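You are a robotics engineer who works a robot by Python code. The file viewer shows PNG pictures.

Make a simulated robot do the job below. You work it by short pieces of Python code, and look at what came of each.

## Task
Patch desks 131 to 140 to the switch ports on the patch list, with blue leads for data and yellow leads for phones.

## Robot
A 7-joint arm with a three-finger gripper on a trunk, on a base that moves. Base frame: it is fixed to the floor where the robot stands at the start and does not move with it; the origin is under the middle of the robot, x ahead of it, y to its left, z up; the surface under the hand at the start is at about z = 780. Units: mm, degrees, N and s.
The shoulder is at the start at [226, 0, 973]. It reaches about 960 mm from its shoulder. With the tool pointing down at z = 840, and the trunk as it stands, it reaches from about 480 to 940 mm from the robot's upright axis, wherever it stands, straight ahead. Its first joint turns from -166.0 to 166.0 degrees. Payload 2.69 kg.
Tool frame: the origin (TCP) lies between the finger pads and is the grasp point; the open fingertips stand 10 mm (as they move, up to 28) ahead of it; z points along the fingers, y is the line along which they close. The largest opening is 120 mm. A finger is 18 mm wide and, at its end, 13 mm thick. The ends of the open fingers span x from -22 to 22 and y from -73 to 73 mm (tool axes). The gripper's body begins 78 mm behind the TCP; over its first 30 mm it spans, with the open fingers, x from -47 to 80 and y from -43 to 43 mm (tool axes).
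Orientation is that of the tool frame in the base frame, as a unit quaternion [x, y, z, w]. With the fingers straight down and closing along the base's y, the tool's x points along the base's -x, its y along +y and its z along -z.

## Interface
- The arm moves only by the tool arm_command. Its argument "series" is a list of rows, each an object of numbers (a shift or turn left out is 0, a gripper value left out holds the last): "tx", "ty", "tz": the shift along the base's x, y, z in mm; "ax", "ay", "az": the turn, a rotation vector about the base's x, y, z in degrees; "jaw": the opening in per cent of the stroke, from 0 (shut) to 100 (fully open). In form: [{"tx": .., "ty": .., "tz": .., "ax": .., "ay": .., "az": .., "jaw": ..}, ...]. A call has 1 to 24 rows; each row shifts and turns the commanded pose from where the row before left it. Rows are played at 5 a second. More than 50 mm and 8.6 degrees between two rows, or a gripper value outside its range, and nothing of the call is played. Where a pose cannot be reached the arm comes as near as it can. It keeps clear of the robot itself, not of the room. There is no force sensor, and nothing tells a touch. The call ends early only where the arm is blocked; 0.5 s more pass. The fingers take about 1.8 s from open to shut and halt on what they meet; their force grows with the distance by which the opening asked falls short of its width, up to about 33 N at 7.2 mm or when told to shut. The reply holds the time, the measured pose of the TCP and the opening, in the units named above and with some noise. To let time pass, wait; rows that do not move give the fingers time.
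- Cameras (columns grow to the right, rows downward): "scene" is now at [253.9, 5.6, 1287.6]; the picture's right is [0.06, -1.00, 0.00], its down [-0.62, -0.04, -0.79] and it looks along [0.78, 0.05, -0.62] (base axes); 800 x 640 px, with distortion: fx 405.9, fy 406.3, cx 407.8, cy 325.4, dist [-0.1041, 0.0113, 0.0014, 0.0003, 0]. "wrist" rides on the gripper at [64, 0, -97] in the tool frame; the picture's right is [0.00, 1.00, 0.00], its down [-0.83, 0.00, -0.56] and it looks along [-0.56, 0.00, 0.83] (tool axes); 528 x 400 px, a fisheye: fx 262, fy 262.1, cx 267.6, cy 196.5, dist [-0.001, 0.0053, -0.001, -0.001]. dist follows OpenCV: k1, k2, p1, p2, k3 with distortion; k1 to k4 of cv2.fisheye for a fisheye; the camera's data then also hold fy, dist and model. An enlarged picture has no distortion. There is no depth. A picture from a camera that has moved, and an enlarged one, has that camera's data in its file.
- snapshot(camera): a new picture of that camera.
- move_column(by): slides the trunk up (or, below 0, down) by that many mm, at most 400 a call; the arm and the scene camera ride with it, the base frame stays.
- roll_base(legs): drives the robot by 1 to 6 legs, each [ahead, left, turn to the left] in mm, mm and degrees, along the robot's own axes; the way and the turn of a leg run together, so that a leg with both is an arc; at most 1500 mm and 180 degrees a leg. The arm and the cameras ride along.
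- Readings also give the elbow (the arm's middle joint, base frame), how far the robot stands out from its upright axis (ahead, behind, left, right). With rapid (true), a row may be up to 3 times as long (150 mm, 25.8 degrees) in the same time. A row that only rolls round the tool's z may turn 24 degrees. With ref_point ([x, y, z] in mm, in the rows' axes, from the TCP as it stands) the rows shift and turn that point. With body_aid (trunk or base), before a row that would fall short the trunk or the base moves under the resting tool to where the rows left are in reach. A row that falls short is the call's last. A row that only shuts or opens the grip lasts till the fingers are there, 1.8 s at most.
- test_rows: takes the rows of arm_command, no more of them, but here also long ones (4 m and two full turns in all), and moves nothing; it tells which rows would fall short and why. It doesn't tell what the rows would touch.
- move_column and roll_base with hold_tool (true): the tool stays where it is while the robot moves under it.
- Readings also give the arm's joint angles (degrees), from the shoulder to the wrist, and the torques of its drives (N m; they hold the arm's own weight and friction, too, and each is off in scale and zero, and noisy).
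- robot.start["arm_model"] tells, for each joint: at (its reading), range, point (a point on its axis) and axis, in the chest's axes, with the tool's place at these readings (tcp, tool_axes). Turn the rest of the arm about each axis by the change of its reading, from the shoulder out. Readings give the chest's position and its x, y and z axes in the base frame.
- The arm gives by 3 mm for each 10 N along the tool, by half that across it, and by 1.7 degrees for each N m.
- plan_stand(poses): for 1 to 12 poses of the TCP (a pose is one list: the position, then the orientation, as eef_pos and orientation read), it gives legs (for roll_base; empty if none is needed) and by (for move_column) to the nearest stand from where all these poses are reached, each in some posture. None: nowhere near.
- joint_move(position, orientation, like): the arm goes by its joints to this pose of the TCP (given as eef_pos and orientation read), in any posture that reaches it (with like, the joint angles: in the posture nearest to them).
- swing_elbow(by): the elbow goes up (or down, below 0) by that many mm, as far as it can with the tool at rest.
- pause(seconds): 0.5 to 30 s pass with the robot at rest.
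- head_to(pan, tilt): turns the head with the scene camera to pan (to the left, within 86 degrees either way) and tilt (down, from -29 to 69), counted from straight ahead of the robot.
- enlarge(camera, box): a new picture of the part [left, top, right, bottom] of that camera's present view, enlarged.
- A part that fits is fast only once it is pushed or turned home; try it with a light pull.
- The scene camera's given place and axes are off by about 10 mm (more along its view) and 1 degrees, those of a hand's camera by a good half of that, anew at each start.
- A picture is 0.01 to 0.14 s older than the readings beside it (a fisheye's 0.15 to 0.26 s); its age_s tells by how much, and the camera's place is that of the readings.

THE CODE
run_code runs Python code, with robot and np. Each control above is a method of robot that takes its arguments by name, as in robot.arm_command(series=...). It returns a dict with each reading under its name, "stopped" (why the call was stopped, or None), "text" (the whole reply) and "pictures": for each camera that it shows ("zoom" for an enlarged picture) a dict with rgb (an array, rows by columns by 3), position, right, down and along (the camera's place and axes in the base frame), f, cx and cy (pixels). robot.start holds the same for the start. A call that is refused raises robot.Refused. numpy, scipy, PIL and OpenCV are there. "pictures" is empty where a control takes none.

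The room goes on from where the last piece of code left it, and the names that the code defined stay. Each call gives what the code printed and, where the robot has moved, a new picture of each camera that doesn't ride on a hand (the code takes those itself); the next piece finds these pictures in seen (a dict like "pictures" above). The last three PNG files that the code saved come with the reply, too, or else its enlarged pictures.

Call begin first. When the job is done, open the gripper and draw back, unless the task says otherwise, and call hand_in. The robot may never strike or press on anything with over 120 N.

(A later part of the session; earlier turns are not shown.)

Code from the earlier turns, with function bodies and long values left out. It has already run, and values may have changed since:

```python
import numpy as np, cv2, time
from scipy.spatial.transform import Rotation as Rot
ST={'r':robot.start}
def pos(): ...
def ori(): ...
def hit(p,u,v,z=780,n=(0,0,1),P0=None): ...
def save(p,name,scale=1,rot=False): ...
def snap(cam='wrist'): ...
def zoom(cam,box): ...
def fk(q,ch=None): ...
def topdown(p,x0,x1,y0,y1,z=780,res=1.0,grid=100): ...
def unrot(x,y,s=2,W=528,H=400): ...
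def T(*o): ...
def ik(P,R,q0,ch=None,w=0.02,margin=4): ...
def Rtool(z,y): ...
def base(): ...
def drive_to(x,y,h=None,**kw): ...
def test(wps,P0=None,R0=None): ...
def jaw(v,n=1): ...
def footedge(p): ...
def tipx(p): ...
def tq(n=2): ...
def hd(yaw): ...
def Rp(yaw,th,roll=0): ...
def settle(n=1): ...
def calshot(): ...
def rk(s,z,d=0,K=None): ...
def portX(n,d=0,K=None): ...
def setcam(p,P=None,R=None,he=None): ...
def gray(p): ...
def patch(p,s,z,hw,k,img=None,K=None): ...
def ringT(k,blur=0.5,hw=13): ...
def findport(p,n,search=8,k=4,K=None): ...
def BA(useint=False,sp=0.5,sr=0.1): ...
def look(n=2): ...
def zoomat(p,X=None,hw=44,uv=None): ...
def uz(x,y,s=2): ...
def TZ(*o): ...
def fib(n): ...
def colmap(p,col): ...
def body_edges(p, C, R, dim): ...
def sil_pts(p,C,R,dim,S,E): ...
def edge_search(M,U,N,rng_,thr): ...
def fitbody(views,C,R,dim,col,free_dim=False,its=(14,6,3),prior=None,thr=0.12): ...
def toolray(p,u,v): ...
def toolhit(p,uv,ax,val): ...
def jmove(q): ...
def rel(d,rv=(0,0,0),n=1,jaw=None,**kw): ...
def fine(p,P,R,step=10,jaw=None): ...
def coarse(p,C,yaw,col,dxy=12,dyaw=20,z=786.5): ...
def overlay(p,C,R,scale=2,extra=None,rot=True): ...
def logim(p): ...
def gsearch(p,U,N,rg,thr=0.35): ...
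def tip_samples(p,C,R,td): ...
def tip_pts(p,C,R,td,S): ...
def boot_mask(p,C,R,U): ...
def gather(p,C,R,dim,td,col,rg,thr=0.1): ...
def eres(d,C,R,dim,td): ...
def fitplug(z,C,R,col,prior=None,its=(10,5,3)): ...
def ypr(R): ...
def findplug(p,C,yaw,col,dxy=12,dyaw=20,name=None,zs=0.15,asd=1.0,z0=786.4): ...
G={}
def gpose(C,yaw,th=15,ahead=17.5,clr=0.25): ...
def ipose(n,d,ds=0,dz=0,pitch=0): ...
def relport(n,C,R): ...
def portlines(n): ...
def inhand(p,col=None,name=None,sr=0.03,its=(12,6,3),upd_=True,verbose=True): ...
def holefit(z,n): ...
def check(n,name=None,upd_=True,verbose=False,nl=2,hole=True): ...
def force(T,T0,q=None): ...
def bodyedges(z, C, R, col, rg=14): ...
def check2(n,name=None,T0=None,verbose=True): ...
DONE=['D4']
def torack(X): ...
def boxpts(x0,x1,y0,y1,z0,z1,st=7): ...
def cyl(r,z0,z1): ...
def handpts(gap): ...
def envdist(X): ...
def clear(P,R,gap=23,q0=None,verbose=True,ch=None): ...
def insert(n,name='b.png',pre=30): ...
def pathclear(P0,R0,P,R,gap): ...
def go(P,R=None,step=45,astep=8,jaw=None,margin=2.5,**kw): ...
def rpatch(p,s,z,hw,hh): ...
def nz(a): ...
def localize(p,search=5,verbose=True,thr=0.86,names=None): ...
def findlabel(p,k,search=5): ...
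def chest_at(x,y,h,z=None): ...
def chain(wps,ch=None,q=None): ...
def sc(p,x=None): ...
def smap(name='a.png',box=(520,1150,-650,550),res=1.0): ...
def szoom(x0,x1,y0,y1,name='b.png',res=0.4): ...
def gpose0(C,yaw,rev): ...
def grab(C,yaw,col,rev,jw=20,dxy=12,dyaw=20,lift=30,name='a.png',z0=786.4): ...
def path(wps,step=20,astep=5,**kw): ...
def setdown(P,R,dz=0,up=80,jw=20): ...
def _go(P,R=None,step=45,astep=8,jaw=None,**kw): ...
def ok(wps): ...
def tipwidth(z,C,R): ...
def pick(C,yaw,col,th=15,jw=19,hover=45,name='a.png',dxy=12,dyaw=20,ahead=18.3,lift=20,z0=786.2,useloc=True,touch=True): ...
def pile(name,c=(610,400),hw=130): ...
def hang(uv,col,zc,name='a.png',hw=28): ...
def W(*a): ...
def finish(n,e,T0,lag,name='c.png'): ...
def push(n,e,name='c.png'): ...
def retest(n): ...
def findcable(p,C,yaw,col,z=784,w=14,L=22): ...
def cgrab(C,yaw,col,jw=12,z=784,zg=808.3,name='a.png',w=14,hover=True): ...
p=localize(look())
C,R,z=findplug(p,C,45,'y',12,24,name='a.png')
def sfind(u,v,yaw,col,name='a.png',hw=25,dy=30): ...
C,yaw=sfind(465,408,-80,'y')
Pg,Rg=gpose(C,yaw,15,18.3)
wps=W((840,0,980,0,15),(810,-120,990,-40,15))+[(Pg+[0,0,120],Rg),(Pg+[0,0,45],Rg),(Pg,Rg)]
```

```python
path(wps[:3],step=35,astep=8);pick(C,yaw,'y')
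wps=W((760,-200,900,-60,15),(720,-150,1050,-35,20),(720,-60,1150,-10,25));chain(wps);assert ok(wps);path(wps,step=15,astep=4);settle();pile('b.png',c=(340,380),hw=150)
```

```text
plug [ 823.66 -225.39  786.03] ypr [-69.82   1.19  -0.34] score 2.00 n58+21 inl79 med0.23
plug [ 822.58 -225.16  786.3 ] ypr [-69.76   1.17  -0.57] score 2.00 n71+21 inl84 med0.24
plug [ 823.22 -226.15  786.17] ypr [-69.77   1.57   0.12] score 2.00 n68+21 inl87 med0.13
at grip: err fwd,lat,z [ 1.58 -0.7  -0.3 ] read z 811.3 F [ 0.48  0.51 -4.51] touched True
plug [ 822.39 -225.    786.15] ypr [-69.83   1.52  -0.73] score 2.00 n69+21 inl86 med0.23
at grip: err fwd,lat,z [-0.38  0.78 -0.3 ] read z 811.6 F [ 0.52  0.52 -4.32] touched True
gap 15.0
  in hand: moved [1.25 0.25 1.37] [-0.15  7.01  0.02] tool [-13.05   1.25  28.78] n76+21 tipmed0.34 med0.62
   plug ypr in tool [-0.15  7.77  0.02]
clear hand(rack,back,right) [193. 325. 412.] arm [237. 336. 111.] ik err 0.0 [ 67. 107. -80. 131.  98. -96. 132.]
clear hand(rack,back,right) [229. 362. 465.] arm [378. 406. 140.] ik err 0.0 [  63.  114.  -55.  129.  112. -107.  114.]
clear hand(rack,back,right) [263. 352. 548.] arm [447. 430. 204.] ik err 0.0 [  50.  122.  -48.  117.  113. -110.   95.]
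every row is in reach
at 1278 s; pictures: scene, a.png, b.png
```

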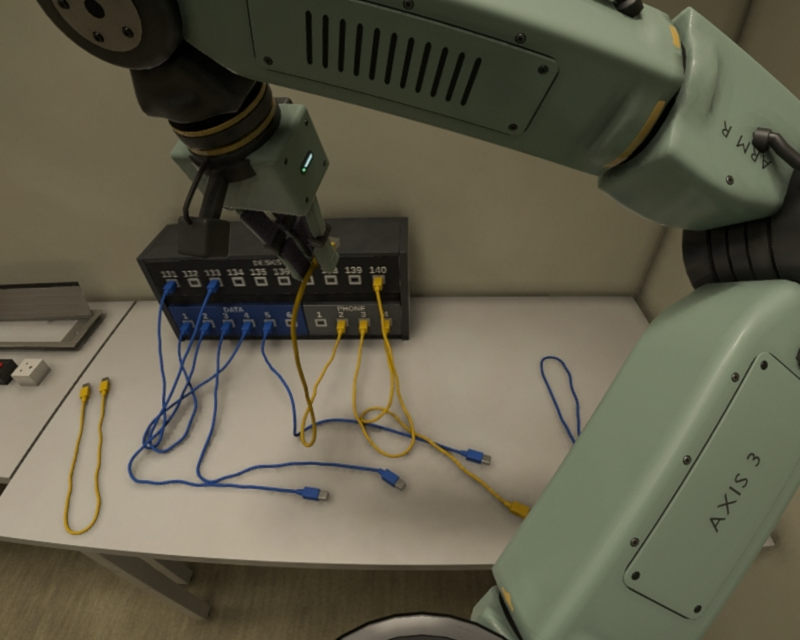

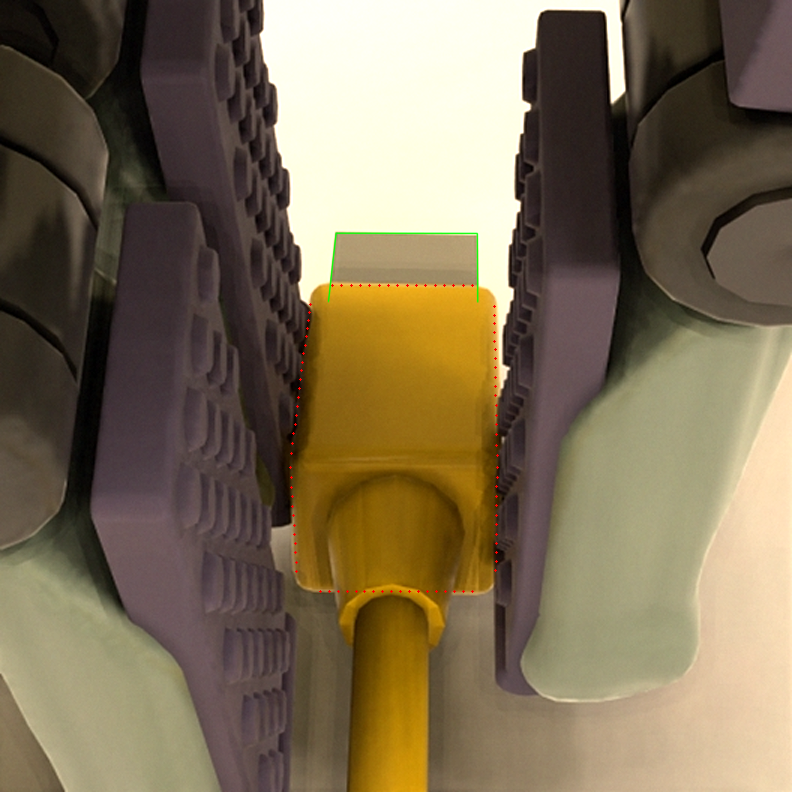

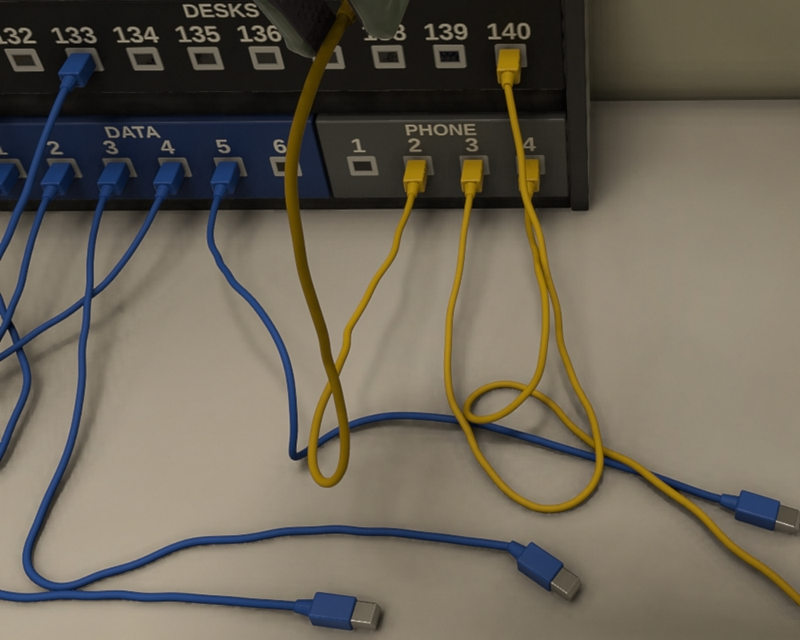

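```python
drive_to(150,-30);print(pos())
p=localize(look(),search=14);inhand(p,name='a.png');inhand(p,name='a.png');print(ypr(Rp(0,15)*G['r']))
wps=W((760,210,1080,5,22),(815,250,990,7,22))+[ipose('132',60)];chain(wps);assert ok(wps);path(wps,step=18,astep=4)
p=localize(look(),search=14);inhand(p,name='a.png');print(ypr(Rp(0,15)*G['r']));save(p,'b.png',2,rot=True);chain([ipose('132',-13.5)])
```

```text
base [148.5 -32.8   6.9] []
[ 706.8  138.  1150.4]
  in hand: moved [0.09 0.07 0.16] [-0.81  0.38 -0.02] tool [-13.2    1.31  28.67] n79+21 tipmed0.45 med0.99
  in hand: moved [-0.01 -0.03 -0.  ] [ 0.09 -0.01 -0.  ] tool [-13.18   1.29  28.66] n78+21 tipmed0.47 med0.88
[-0.88  8.15 -0.1 ]
clear hand(rack,back,right) [168. 285. 806.] arm [320. 350. 434.] ik err 0.0 [  39.  116.  -62.  114.  104. -100.   83.]
clear hand(rack,back,right) [ 88. 227. 837.] arm [252. 290. 458.] ik err 0.0 [ 33. 110. -76. 111.  92. -92.  81.]
clear hand(rack,back,right) [ 78. 217. 842.] arm [219. 285. 461.] ik err 0.0 [ 32. 107. -80. 113.  87. -89.  82.]
every row is in reach
loc 20 marks [ 0.06  1.36  0.68 -0.06 -0.11 -0.03] rms 0.05
  in hand: moved [0.09 0.01 0.14] [-0.19  0.43 -0.  ] tool [-13.32   1.29  28.56] n79+21 tipmed0.45 med0.98
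[-1.07  8.58 -0.13]
clear hand(rack,back,right) [  4. 143. 842.] arm [171. 213. 480.] ik err 0.0 [ 27. 103. -81.  99.  82. -89.  71.]
at 1288 s; pictures: scene, a.png, b.png
```

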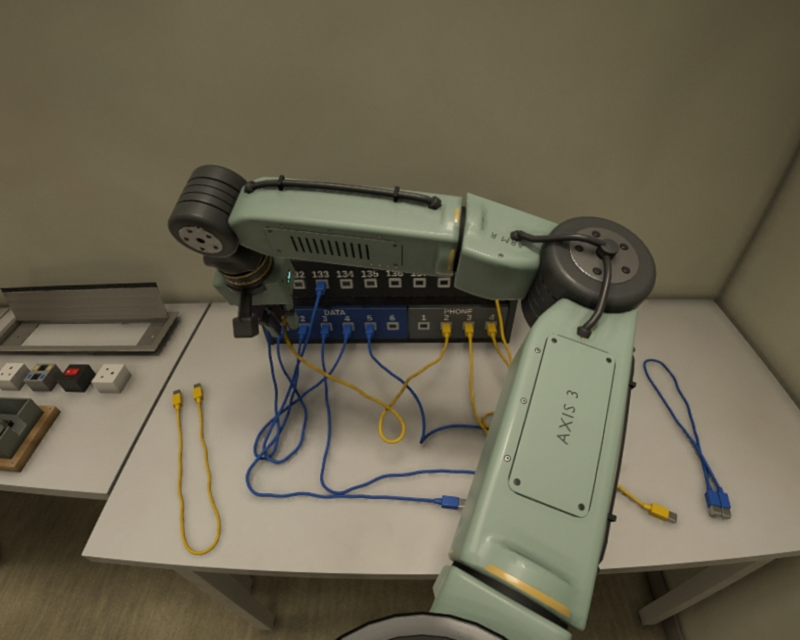

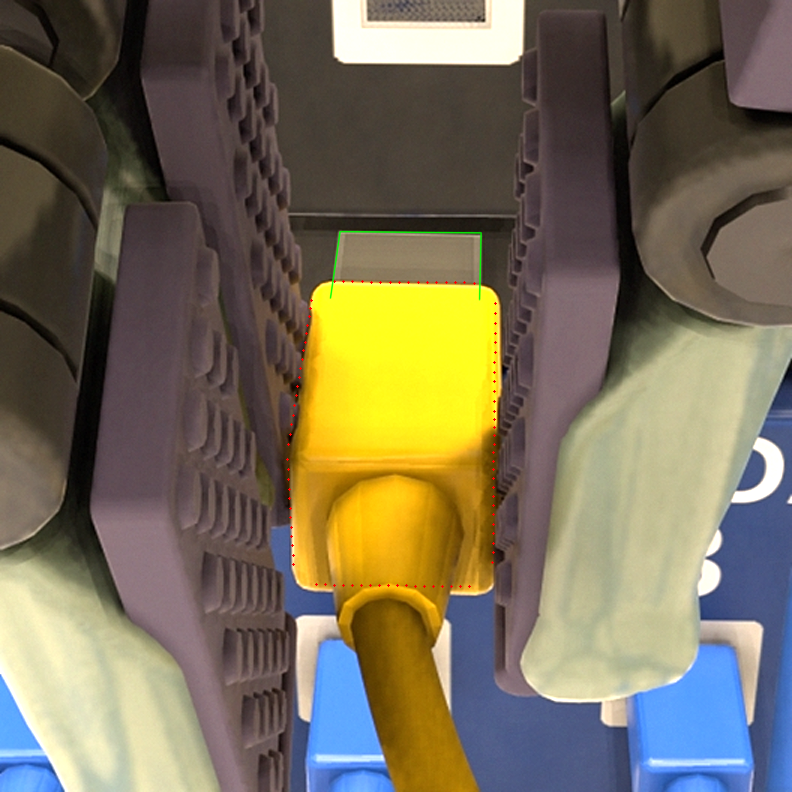

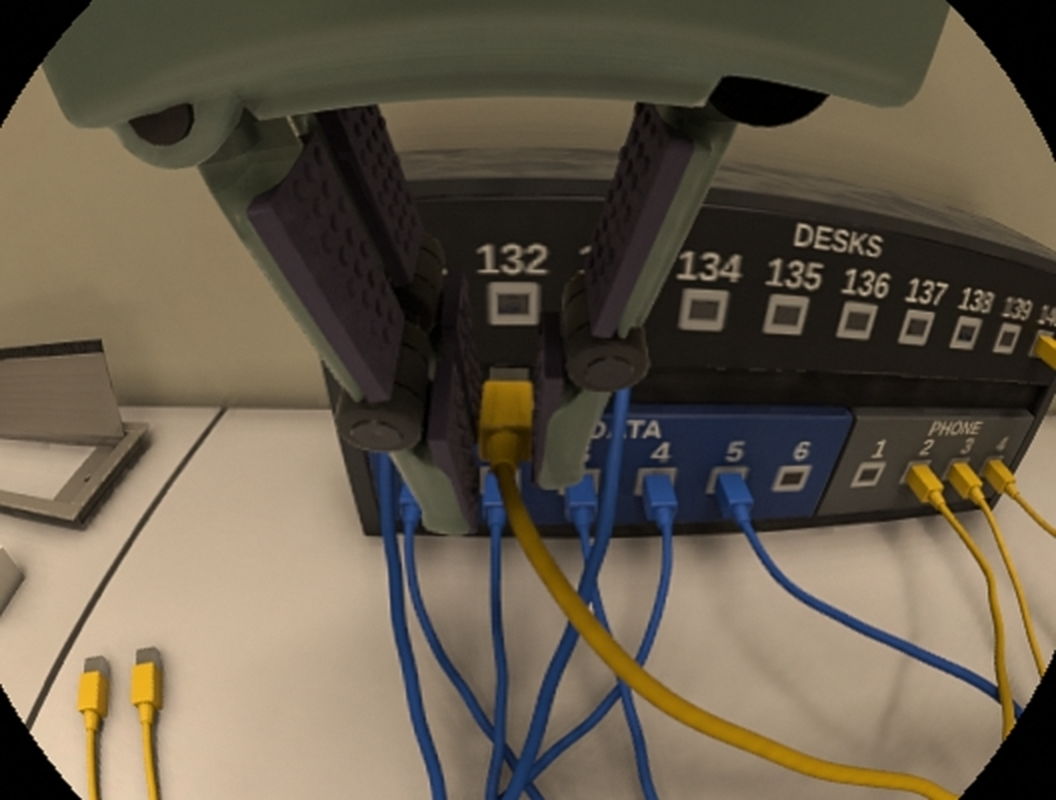

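```python
Gs=dict(G)
for k in range(3):
    p=localize(look(),verbose=False);inhand(p,sr=1.5,name='a.png');print(ypr(Rp(0,15)*G['r']))
```

```text
in hand: moved [-2.55 -0.18  1.45] [ 0.16  0.18 -0.01] tool [-11.56   1.16  26.22] n82+21 tipmed0.28 med0.83
[-0.9   8.76 -0.12]
  in hand: moved [-0.18  0.    0.12] [-0.04  0.06  0.  ] tool [-11.45   1.16  26.04] n83+21 tipmed0.35 med0.80
[-0.94  8.82 -0.12]
  in hand: moved [-0.04 -0.02  0.03] [ 0.04  0.04 -0.  ] tool [-11.42   1.15  25.99] n82+21 tipmed0.35 med0.89
[-0.9   8.86 -0.12]
at 1291 s; pictures: scene, a.png
```

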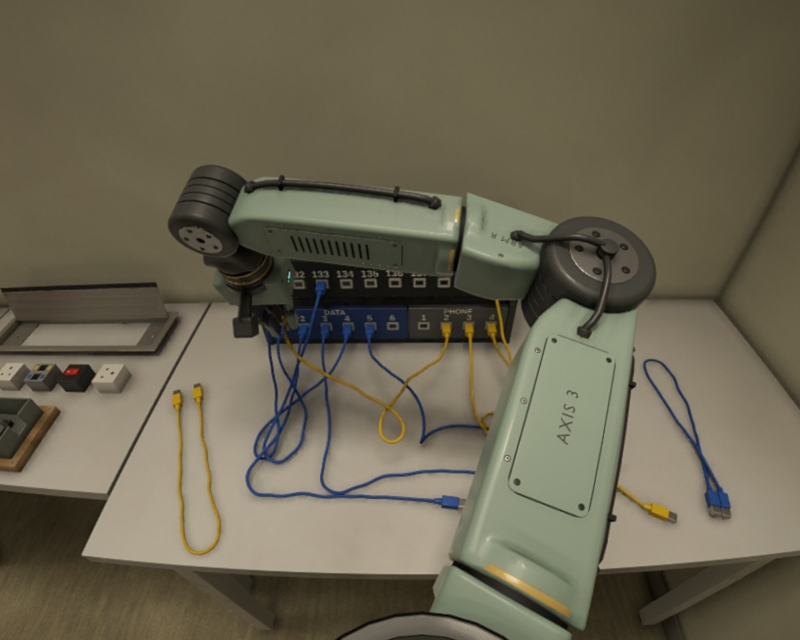

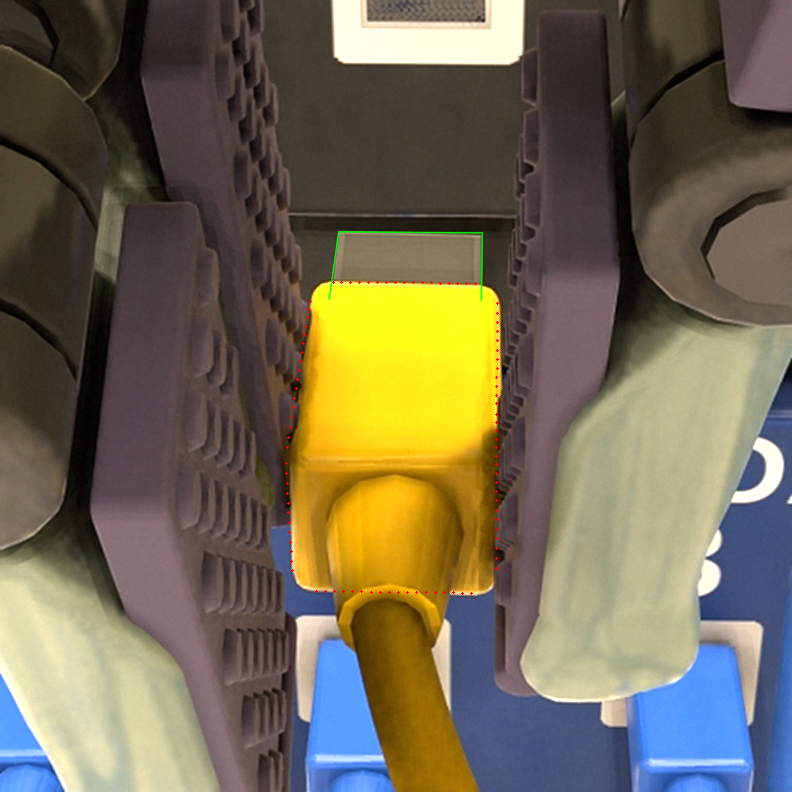

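```python
G['c']=0.6*G['c']+0.4*Gs['c'];print(G['c']);chain([ipose('132',-13.5)])
go(*ipose('132',45));print(insert('132'));print(DONE)
```

```text
[-12.18   1.21  27.02]
clear hand(rack,back,right) [  3. 142. 842.] arm [169. 213. 481.] ik err 0.0 [ 27. 103. -82.  99.  82. -89.  72.]
  in hand: moved [ 0.04 -0.    0.07] [-0.07  0.18  0.  ] tool [-12.25   1.2   26.97] n80+21 tipmed0.27 med0.78
132 d,s,z [29.8  -0.44 -0.91] ypr [-0.07  0.14  0.33] tool [-12.25   1.2   26.97] np 21 hole [nan nan nan] T [ 1.39 25.59  8.37 -1.92 -0.83  0.17]
132 d,s,z [ 3.98 -0.14  0.26] ypr [-0.18 -0.53 -0.19] tool [-12.16   1.21  27.03] np 19 hole [ 0.37 -0.51  0.11] T [ 1.32 26.54  8.35 -1.56 -0.83  0.21]
132 d,s,z [ 3.01 -0.09 -0.13] ypr [-0.14 -0.09 -0.19] tool [-12.14   1.18  27.04] np 19 hole [ 0.3  -0.49  0.12] T [ 1.32 26.96  8.16 -1.74 -0.86  0.2 ]
132 d,s,z [ 2.13 -0.13  0.79] ypr [-0.18 -0.08 -0.21] tool [-12.16   1.21  27.03] np 19 hole [ 0.4  -0.56  0.05] T [ 1.5  26.76  8.36 -1.52 -0.83  0.25]
132 d,s,z [-0.03  0.23  0.74] ypr [-0.22 -0.09 -0.19] slip [-0.09 -0.02] np 18 F [ 0.05  0.   -0.  ]
132 d,s,z [-1.56  0.17  0.77] ypr [-0.2  -0.03 -0.2 ] slip [-0.26 -0.34] np 18 F [1.17 0.14 0.17]
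132 d,s,z [-3.04  0.2   0.77] ypr [-0.2   0.08 -0.2 ] slip [-0.31  0.02] np 18 F [ 3.41  0.24 -0.12]
132 d,s,z [-5.82  0.13  0.79] ypr [-0.23  0.17 -0.18] slip [-0.36 -0.36] np 19 F [4.4  0.51 0.08]
132 d,s,z [-7.76  0.19  0.79] ypr [-0.2   0.41 -0.2 ] slip [-0.08 -0.04] np 19 F [8.99 1.08 0.25]
132 d,s,z [-10.54   0.29   0.72] ypr [-0.17  0.19 -0.21] slip [ 0.15 -0.68] np 19 F [ 8.24  0.7  -1.09]
132 d,s,z [-11.78   0.34   0.74] ypr [-0.18  0.35 -0.24] slip [ 0.15 -0.68] np 19 F [8.26 1.26 0.38]
132 d,s,z [-12.65   0.39   0.74] ypr [-0.21  0.56  0.12] slip [ 0.08 -0.69] np 18 F [11.61  2.37  1.13]
132 d,s,z [-12.62   0.44   0.72] ypr [-0.2   0.69  0.11] slip [ 0.03 -0.71] np 18 F [14.48  2.96  0.97]
132 d,s,z [-12.74   0.58   0.66] ypr [-0.18  0.83  0.06] slip [ 0.03 -0.51] np 18 F [20.02  4.51 -0.82]
132 d,s,z [-12.64   0.55   0.79] ypr [-0.19 -0.16  0.26] slip [ 0.01 -0.54] np 19 F [-0.6  -0.32 -1.88]
132 d,s,z [-12.5    0.55   0.86] ypr [-0.18 -0.38  0.29] slip [ 0.03 -0.72] np 18 F [-6.65 -1.49 -0.91]
SEATED 132 depth 12.74 pull 6.7 N
True
['D4', 'D1', 'D2', '131', 'D3', '133', 'D5', 'P4', 'P3', '140', 'P2', '132']
at 1322 s; pictures: scene, b.png, c.png
```

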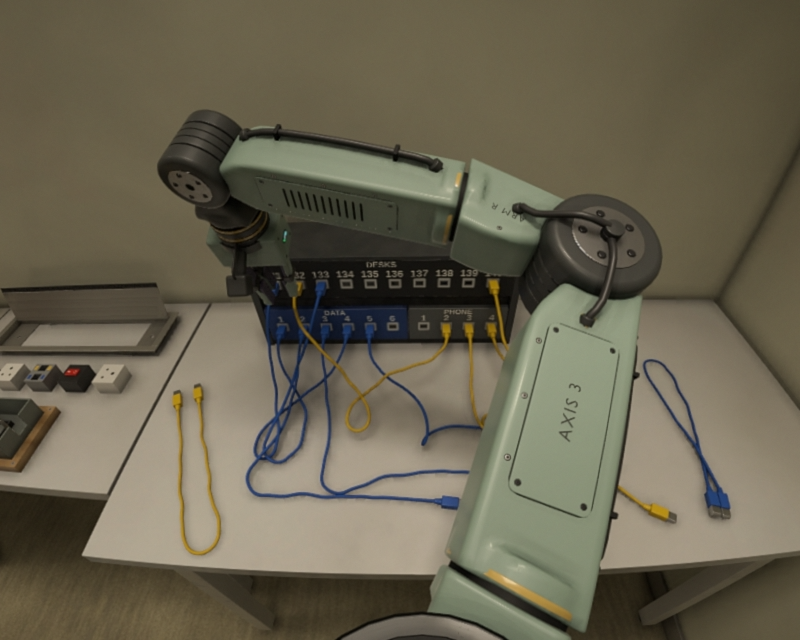

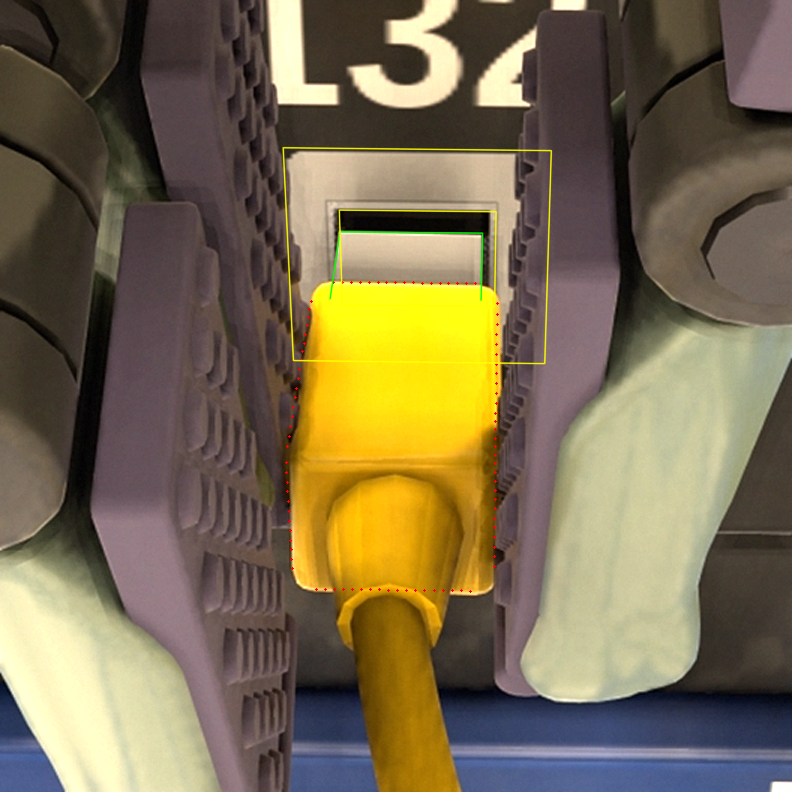

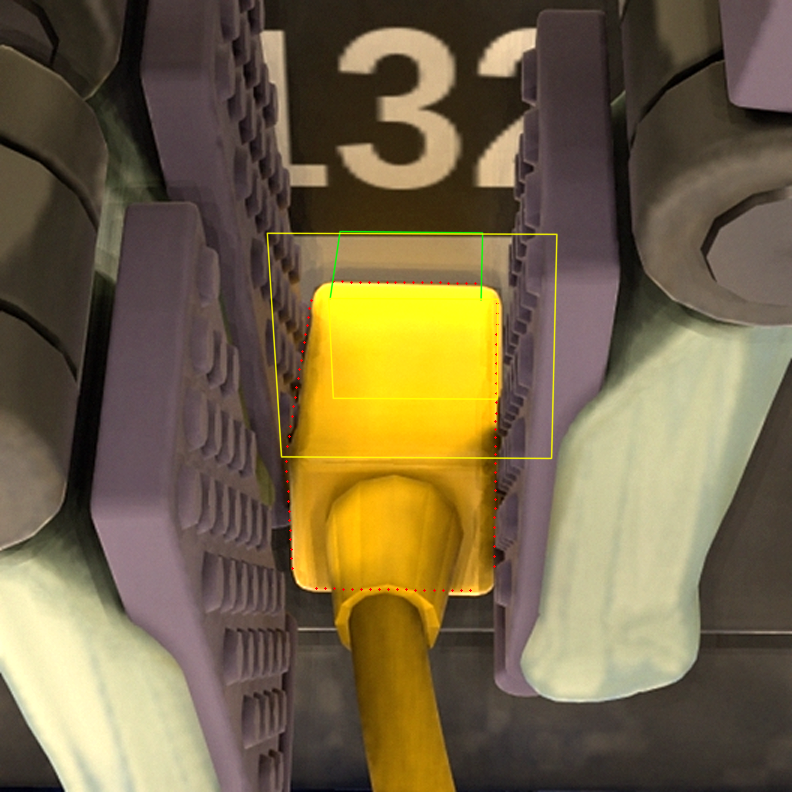

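```python
wps=W((800,150,1080,5,20),(830,-200,1110,0,20));chain(wps);assert ok(wps);path(wps,step=40);drive_to(150,-215)
go(np.array([880,-400,1110.]),Rp(0,25))
S=smap('a.png');szoom(640,1030,-520,-300,'b.png',0.4)
```

```text
clear hand(rack,back,right) [140. 254. 741.] arm [310. 310. 395.] ik err 0.0 [  45.  110.  -60.  111.  101. -104.   73.]
clear hand(rack,back,right) [175. 265. 391.] arm [373. 323. 269.] ik err 0.0 [  80.   98.  -50.   99.   95. -110.   29.]
every row is in reach
base [ 149.3 -218.9    7. ] []
at 1330 s; pictures: scene, a.png, b.png
```

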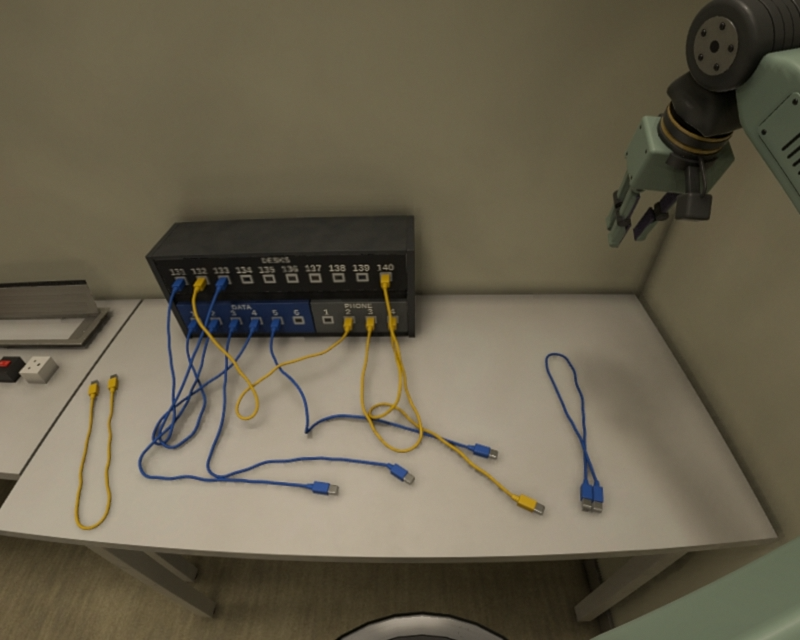

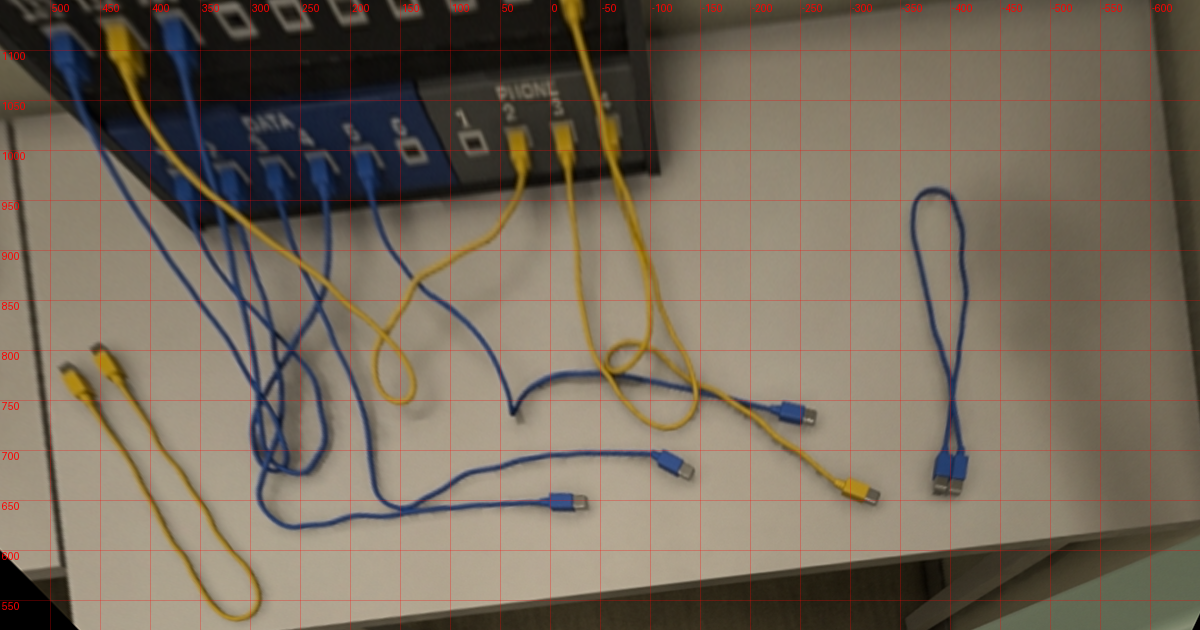

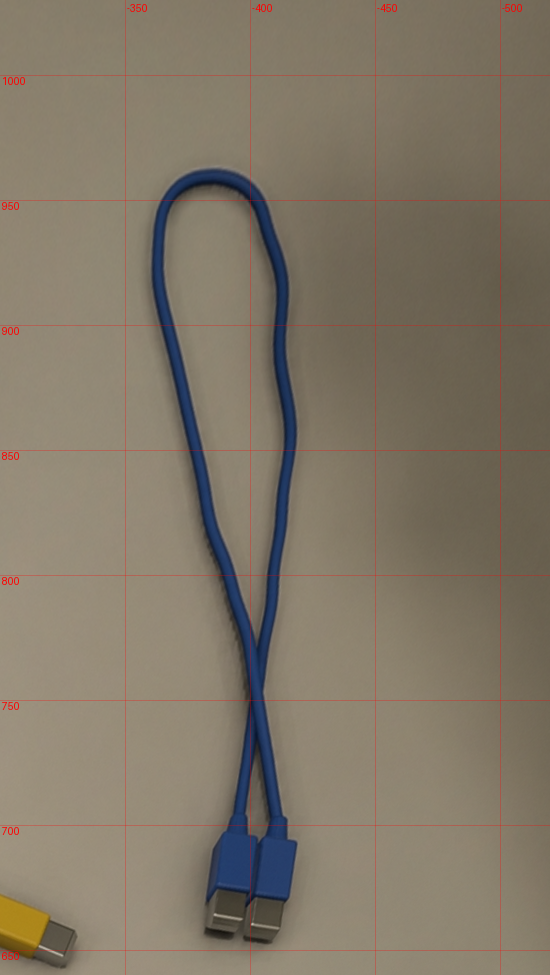

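```python
C=np.array([835,-380,784.]);P,R=gpose0(C,11,False);wps=[(P+[0,0,120],R),(P+[0,0,45],R),(P,R)]+W((860,-375,950,11,0),(880,-290,970,0,0),(985,-300,815,0,0));chain(wps);assert ok(wps)
path(wps[:1],step=35);cgrab(C,11,'b',w=12)
rel([3,0,15],n=4);path(W((850,-378,900,11,0),(865,-372,975,11,0),(885,-290,975,0,0)),step=10,astep=4);p=look(4);save(p,'b.png',2,rot=True);print(ST['r']['finger_gap']);pile('c.png',c=(530,410),hw=110)
```

```text
clear hand(rack,back,right) [258. 267. 208.] arm [303. 260.  80.] ik err 0.0 [  79.   95.  -75.  100.   98. -104.   18.]
clear hand(rack,back,right) [256. 267. 208.] arm [271. 260.  76.] ik err 0.0 [ 81.  89. -81. 103.  91. -99.  19.]
clear hand(rack,back,right) [256. 267. 208.] arm [259. 260.  76.] ik err 0.0 [ 81.  86. -85. 104.  87. -96.  18.]
clear hand(rack,back,right) [244. 242. 211.] arm [300. 235.  90.] ik err 0.0 [  75.   97.  -74.   94.   99. -105.   17.]
clear hand(rack,back,right) [164. 210. 292.] arm [249. 205. 117.] ik err 0.0 [  66.  101.  -74.   94.  102. -105.   38.]
clear hand(rack,back,right) [145. 107. 269.] arm [148. 102. 156.] ik err 0.0 [ 54.  90. -87.  73.  89. -93.  26.]
every row is in reach
cable [ 835.53 -382.74  784.  ] yaw 10.6 n 23
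cable [ 835.59 -383.06  784.  ] yaw 9.1 n 15
at [ 838.7  -383.05  809.8 ] F [ 0.11 -0.03  0.24]
at [ 837.7  -383.15  808.9 ] F [-0.03  0.11  0.12]
at [ 837.7 -382.9  807.7] F [-0.07  0.07  0.1 ]
at [ 837.7  -382.85  807.3 ] F [-0.26 -0.09 -1.61]
at [ 837.4 -384.3  806.5] F [-0.93  0.01 -2.55]
gap 3.5
4.0
at 1357 s; pictures: scene, a.png, b.png, c.png
```

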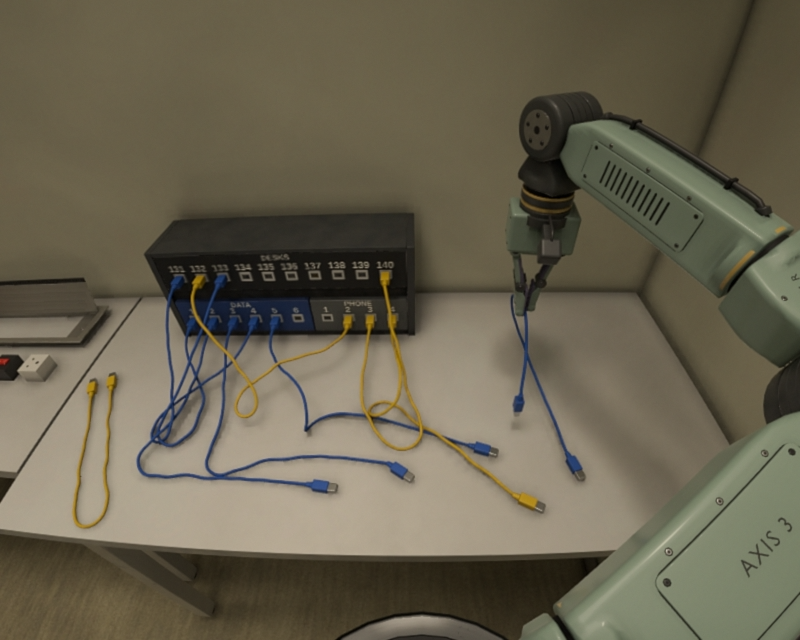

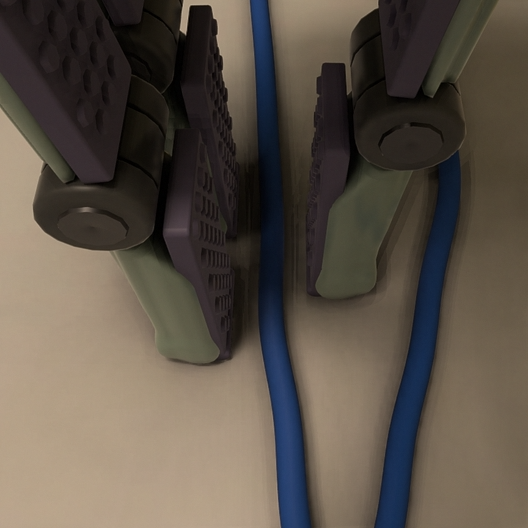

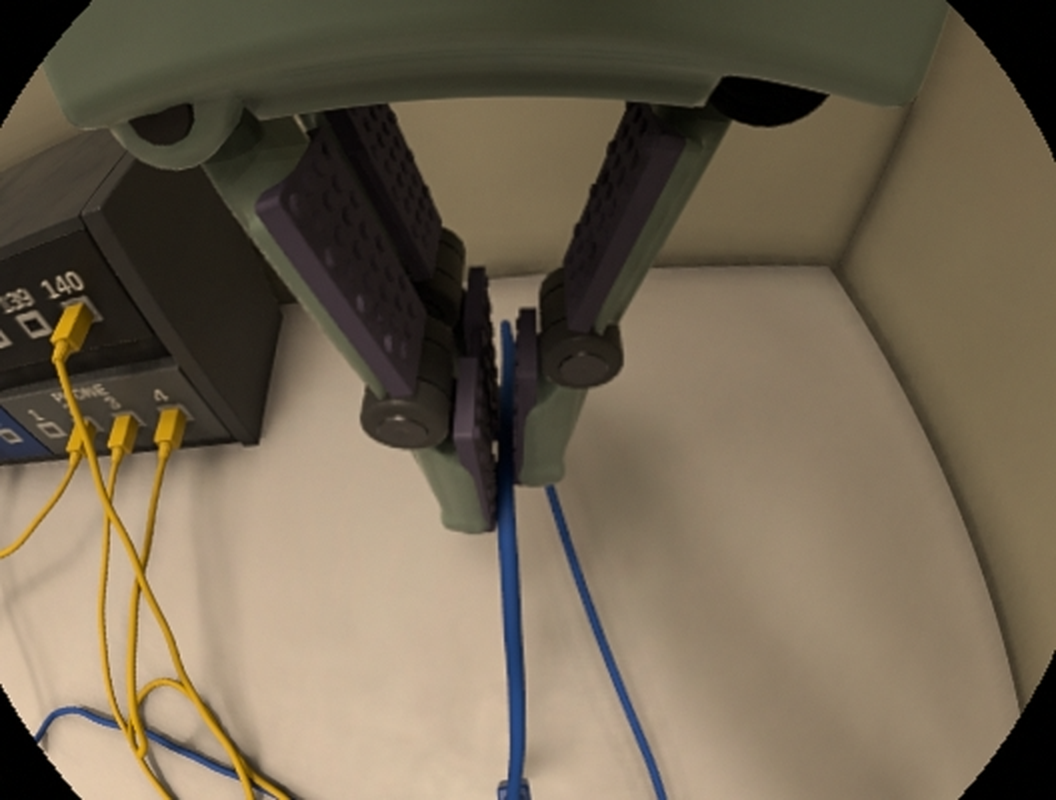

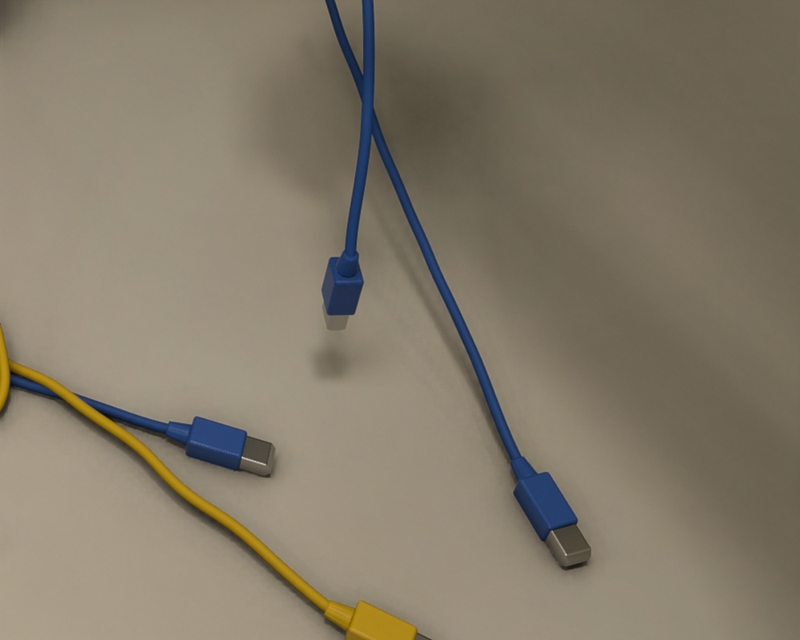

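```python
b=hang((518,404),'b',840,hw=22)
```

```text
0 [ 808.02 -297.11  810.44] axis [-0.09  0.02 -1.  ] flat normal yaw 7 n62+8 inl67 med0.20
30 [ 808.07 -297.12  810.39] axis [-0.09  0.02 -1.  ] flat normal yaw 7 n62+8 inl67 med0.20
60 [ 716.17 -270.32  930.17] axis [ 0.39 -0.16 -0.91] flat normal yaw 74 n59+21 inl60 med0.52
90 [ 784.62 -290.22  842.5 ] axis [-0.02 -0.01 -1.  ] flat normal yaw 97 n82+19 inl101 med0.17
120 [ 784.63 -290.22  842.48] axis [-0.02 -0.01 -1.  ] flat normal yaw 97 n82+19 inl101 med0.16
150 [ 782.51 -289.75  843.08] axis [ 0.25 -0.17 -0.95] flat normal yaw 164 n47+9 inl37 med0.92
at 1357 s; pictures: a.png
```

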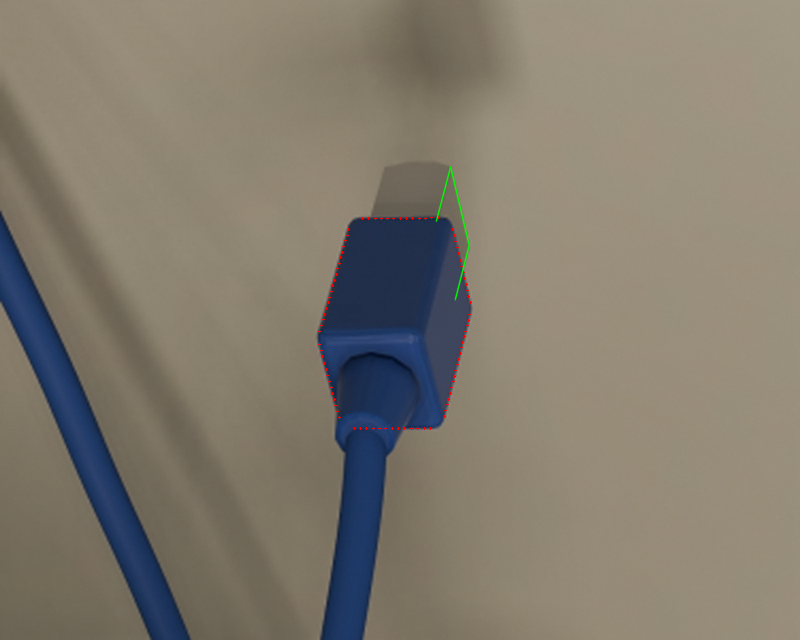

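```python
wps=W((945,-235,975,0,0),(945,-235,937,0,0),(935,-285,925,-12,0),(915,-340,890,-35,0),(890,-385,845,-60,0),(880,-400,815,-70,0));chain(wps);assert ok(wps)
path(wps[:1],step=8);settle(3);path(wps[1:],step=7,astep=3);p=look();save(p,'b.png',2,rot=True);print(ST['r']['finger_gap']);pile('c.png',c=(550,410),hw=110)
```

```text
clear hand(rack,back,right) [ 93. 139. 339.] arm [209. 133. 174.] ik err 0.0 [  53.  107.  -82.   78.  106. -100.   35.]
clear hand(rack,back,right) [ 88. 139. 339.] arm [176. 133. 166.] ik err 0.0 [ 53. 104. -84.  81. 103. -97.  36.]
clear hand(rack,back,right) [139. 152. 287.] arm [200. 149. 142.] ik err 0.0 [ 59. 104. -85.  83. 103. -96.  44.]
clear hand(rack,back,right) [190. 180. 234.] arm [224. 176. 116.] ik err 0.0 [ 67. 102. -88.  87. 102. -93.  63.]
clear hand(rack,back,right) [229. 211. 190.] arm [251. 207.  95.] ik err 0.0 [ 73. 100. -92.  91. 100. -88.  84.]
clear hand(rack,back,right) [236. 225. 178.] arm [260. 218.  88.] ik err 0.0 [ 76.  98. -94.  93.  98. -85.  93.]
every row is in reach
4.0
at 1374 s; pictures: scene, b.png, c.png
```

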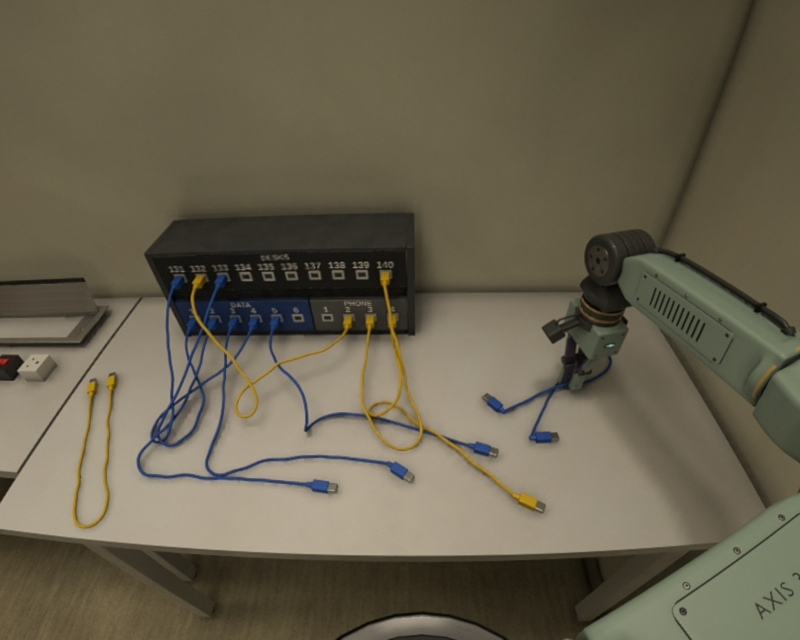

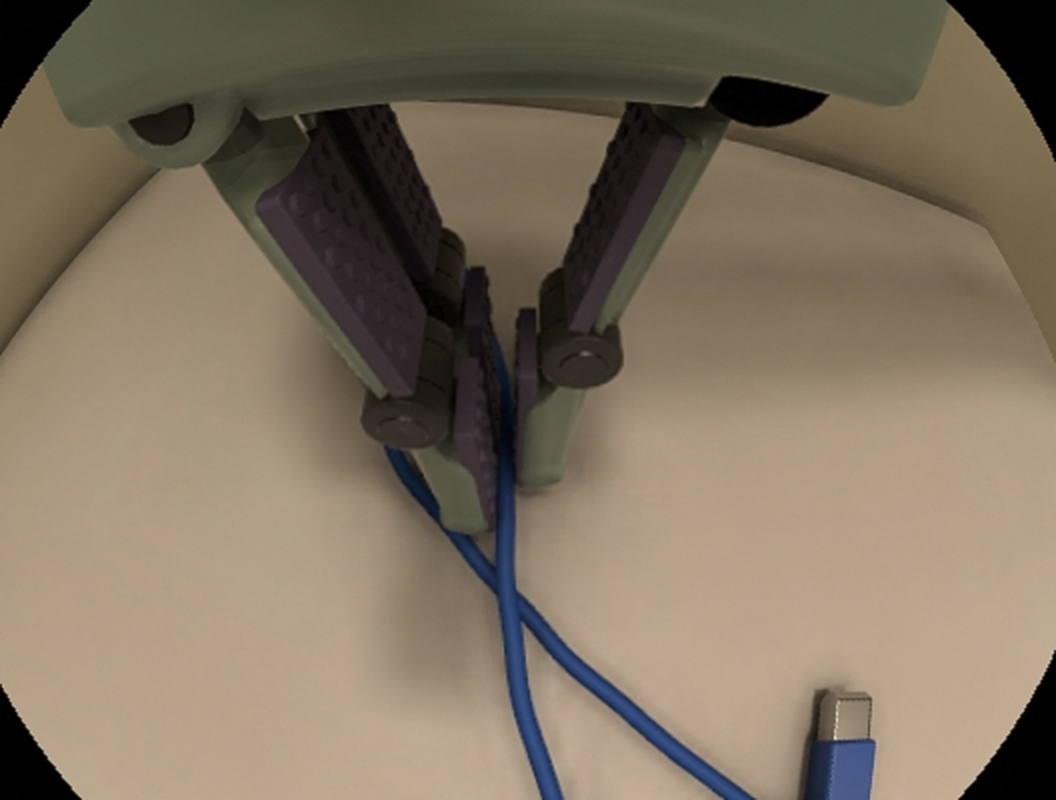

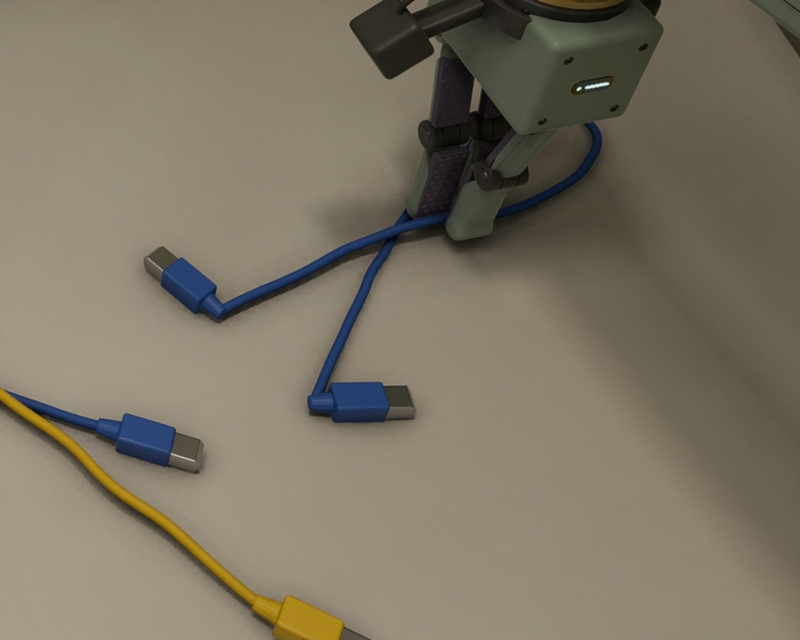

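```python
jaw(12);rel([0,0,40],n=4);wps=W((850,-310,930,-20,0));chain(wps);path(wps,step=25,jaw=60)
def rollfit(p,C,yaw,col,name=None):
    C=np.array([C[0],C[1],786.5]);d=np.linalg.norm(C-p['position']);z=zoomat(p,C,int(np.clip(262*42/d,44,130)));s,C,yaw=coarse(z,C,yaw,col,12,24,786.5);out=[]
    for ro,z0 in((0,786.25),(90,787.25),(-90,787.25)):
        Cc,R,inf=fitplug(z,np.r_[C[:2],z0],Rot.from_euler('ZYX',[yaw,0,ro],degrees=True),col,lambda c,r:[(c[2]-z0)/0.5]);print(ro,Cc,ypr(R),inf);out.append((Cc,R))
    if name: overlay(z,*out[0],1.2).save(name)
    return out
S=seen['scene'];S=sc(snap('scene'));Ca=hit(S,543.,437.,786);Cb=hit(S,494.,403.,786);print(Ca,Cb)
p=look();save(p,'c.png',2,rot=True);oa=rollfit(p,Ca,-83,'b','a.png');ob=rollfit(p,Cb,45,'b','b.png')
```

```text
clear hand(rack,back,right) [193. 239. 271.] arm [246. 237. 101.] ik err 0.0 [ 74. 104. -81. 101. 106. -96.  57.]
[ 766.78 -337.33  786.  ] [ 825.2  -261.89  786.  ]
0 [ 767.8  -337.36  786.04] [-83.38   5.11  -3.85] n48+20 inl61 med0.14
90 [ 767.85 -336.69  787.53] [-83.05   4.13  95.6 ] n44+0 inl38 med0.12
-90 [ 767.91 -337.25  787.25] [-82.3   -4.2  -83.97] n47+17 inl58 med0.24
0 [ 825.43 -261.69  785.57] [43.2   4.82  1.2 ] n51+17 inl62 med0.16
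90 [ 825.03 -262.14  787.43] [37.15  0.98 94.07] n33+11 inl25 med1.09
-90 [ 825.1  -262.72  787.67] [  38.36    7.58 -101.24] n39+6 inl25 med1.13
at 1381 s; pictures: scene, c.png, a.png, b.png
```

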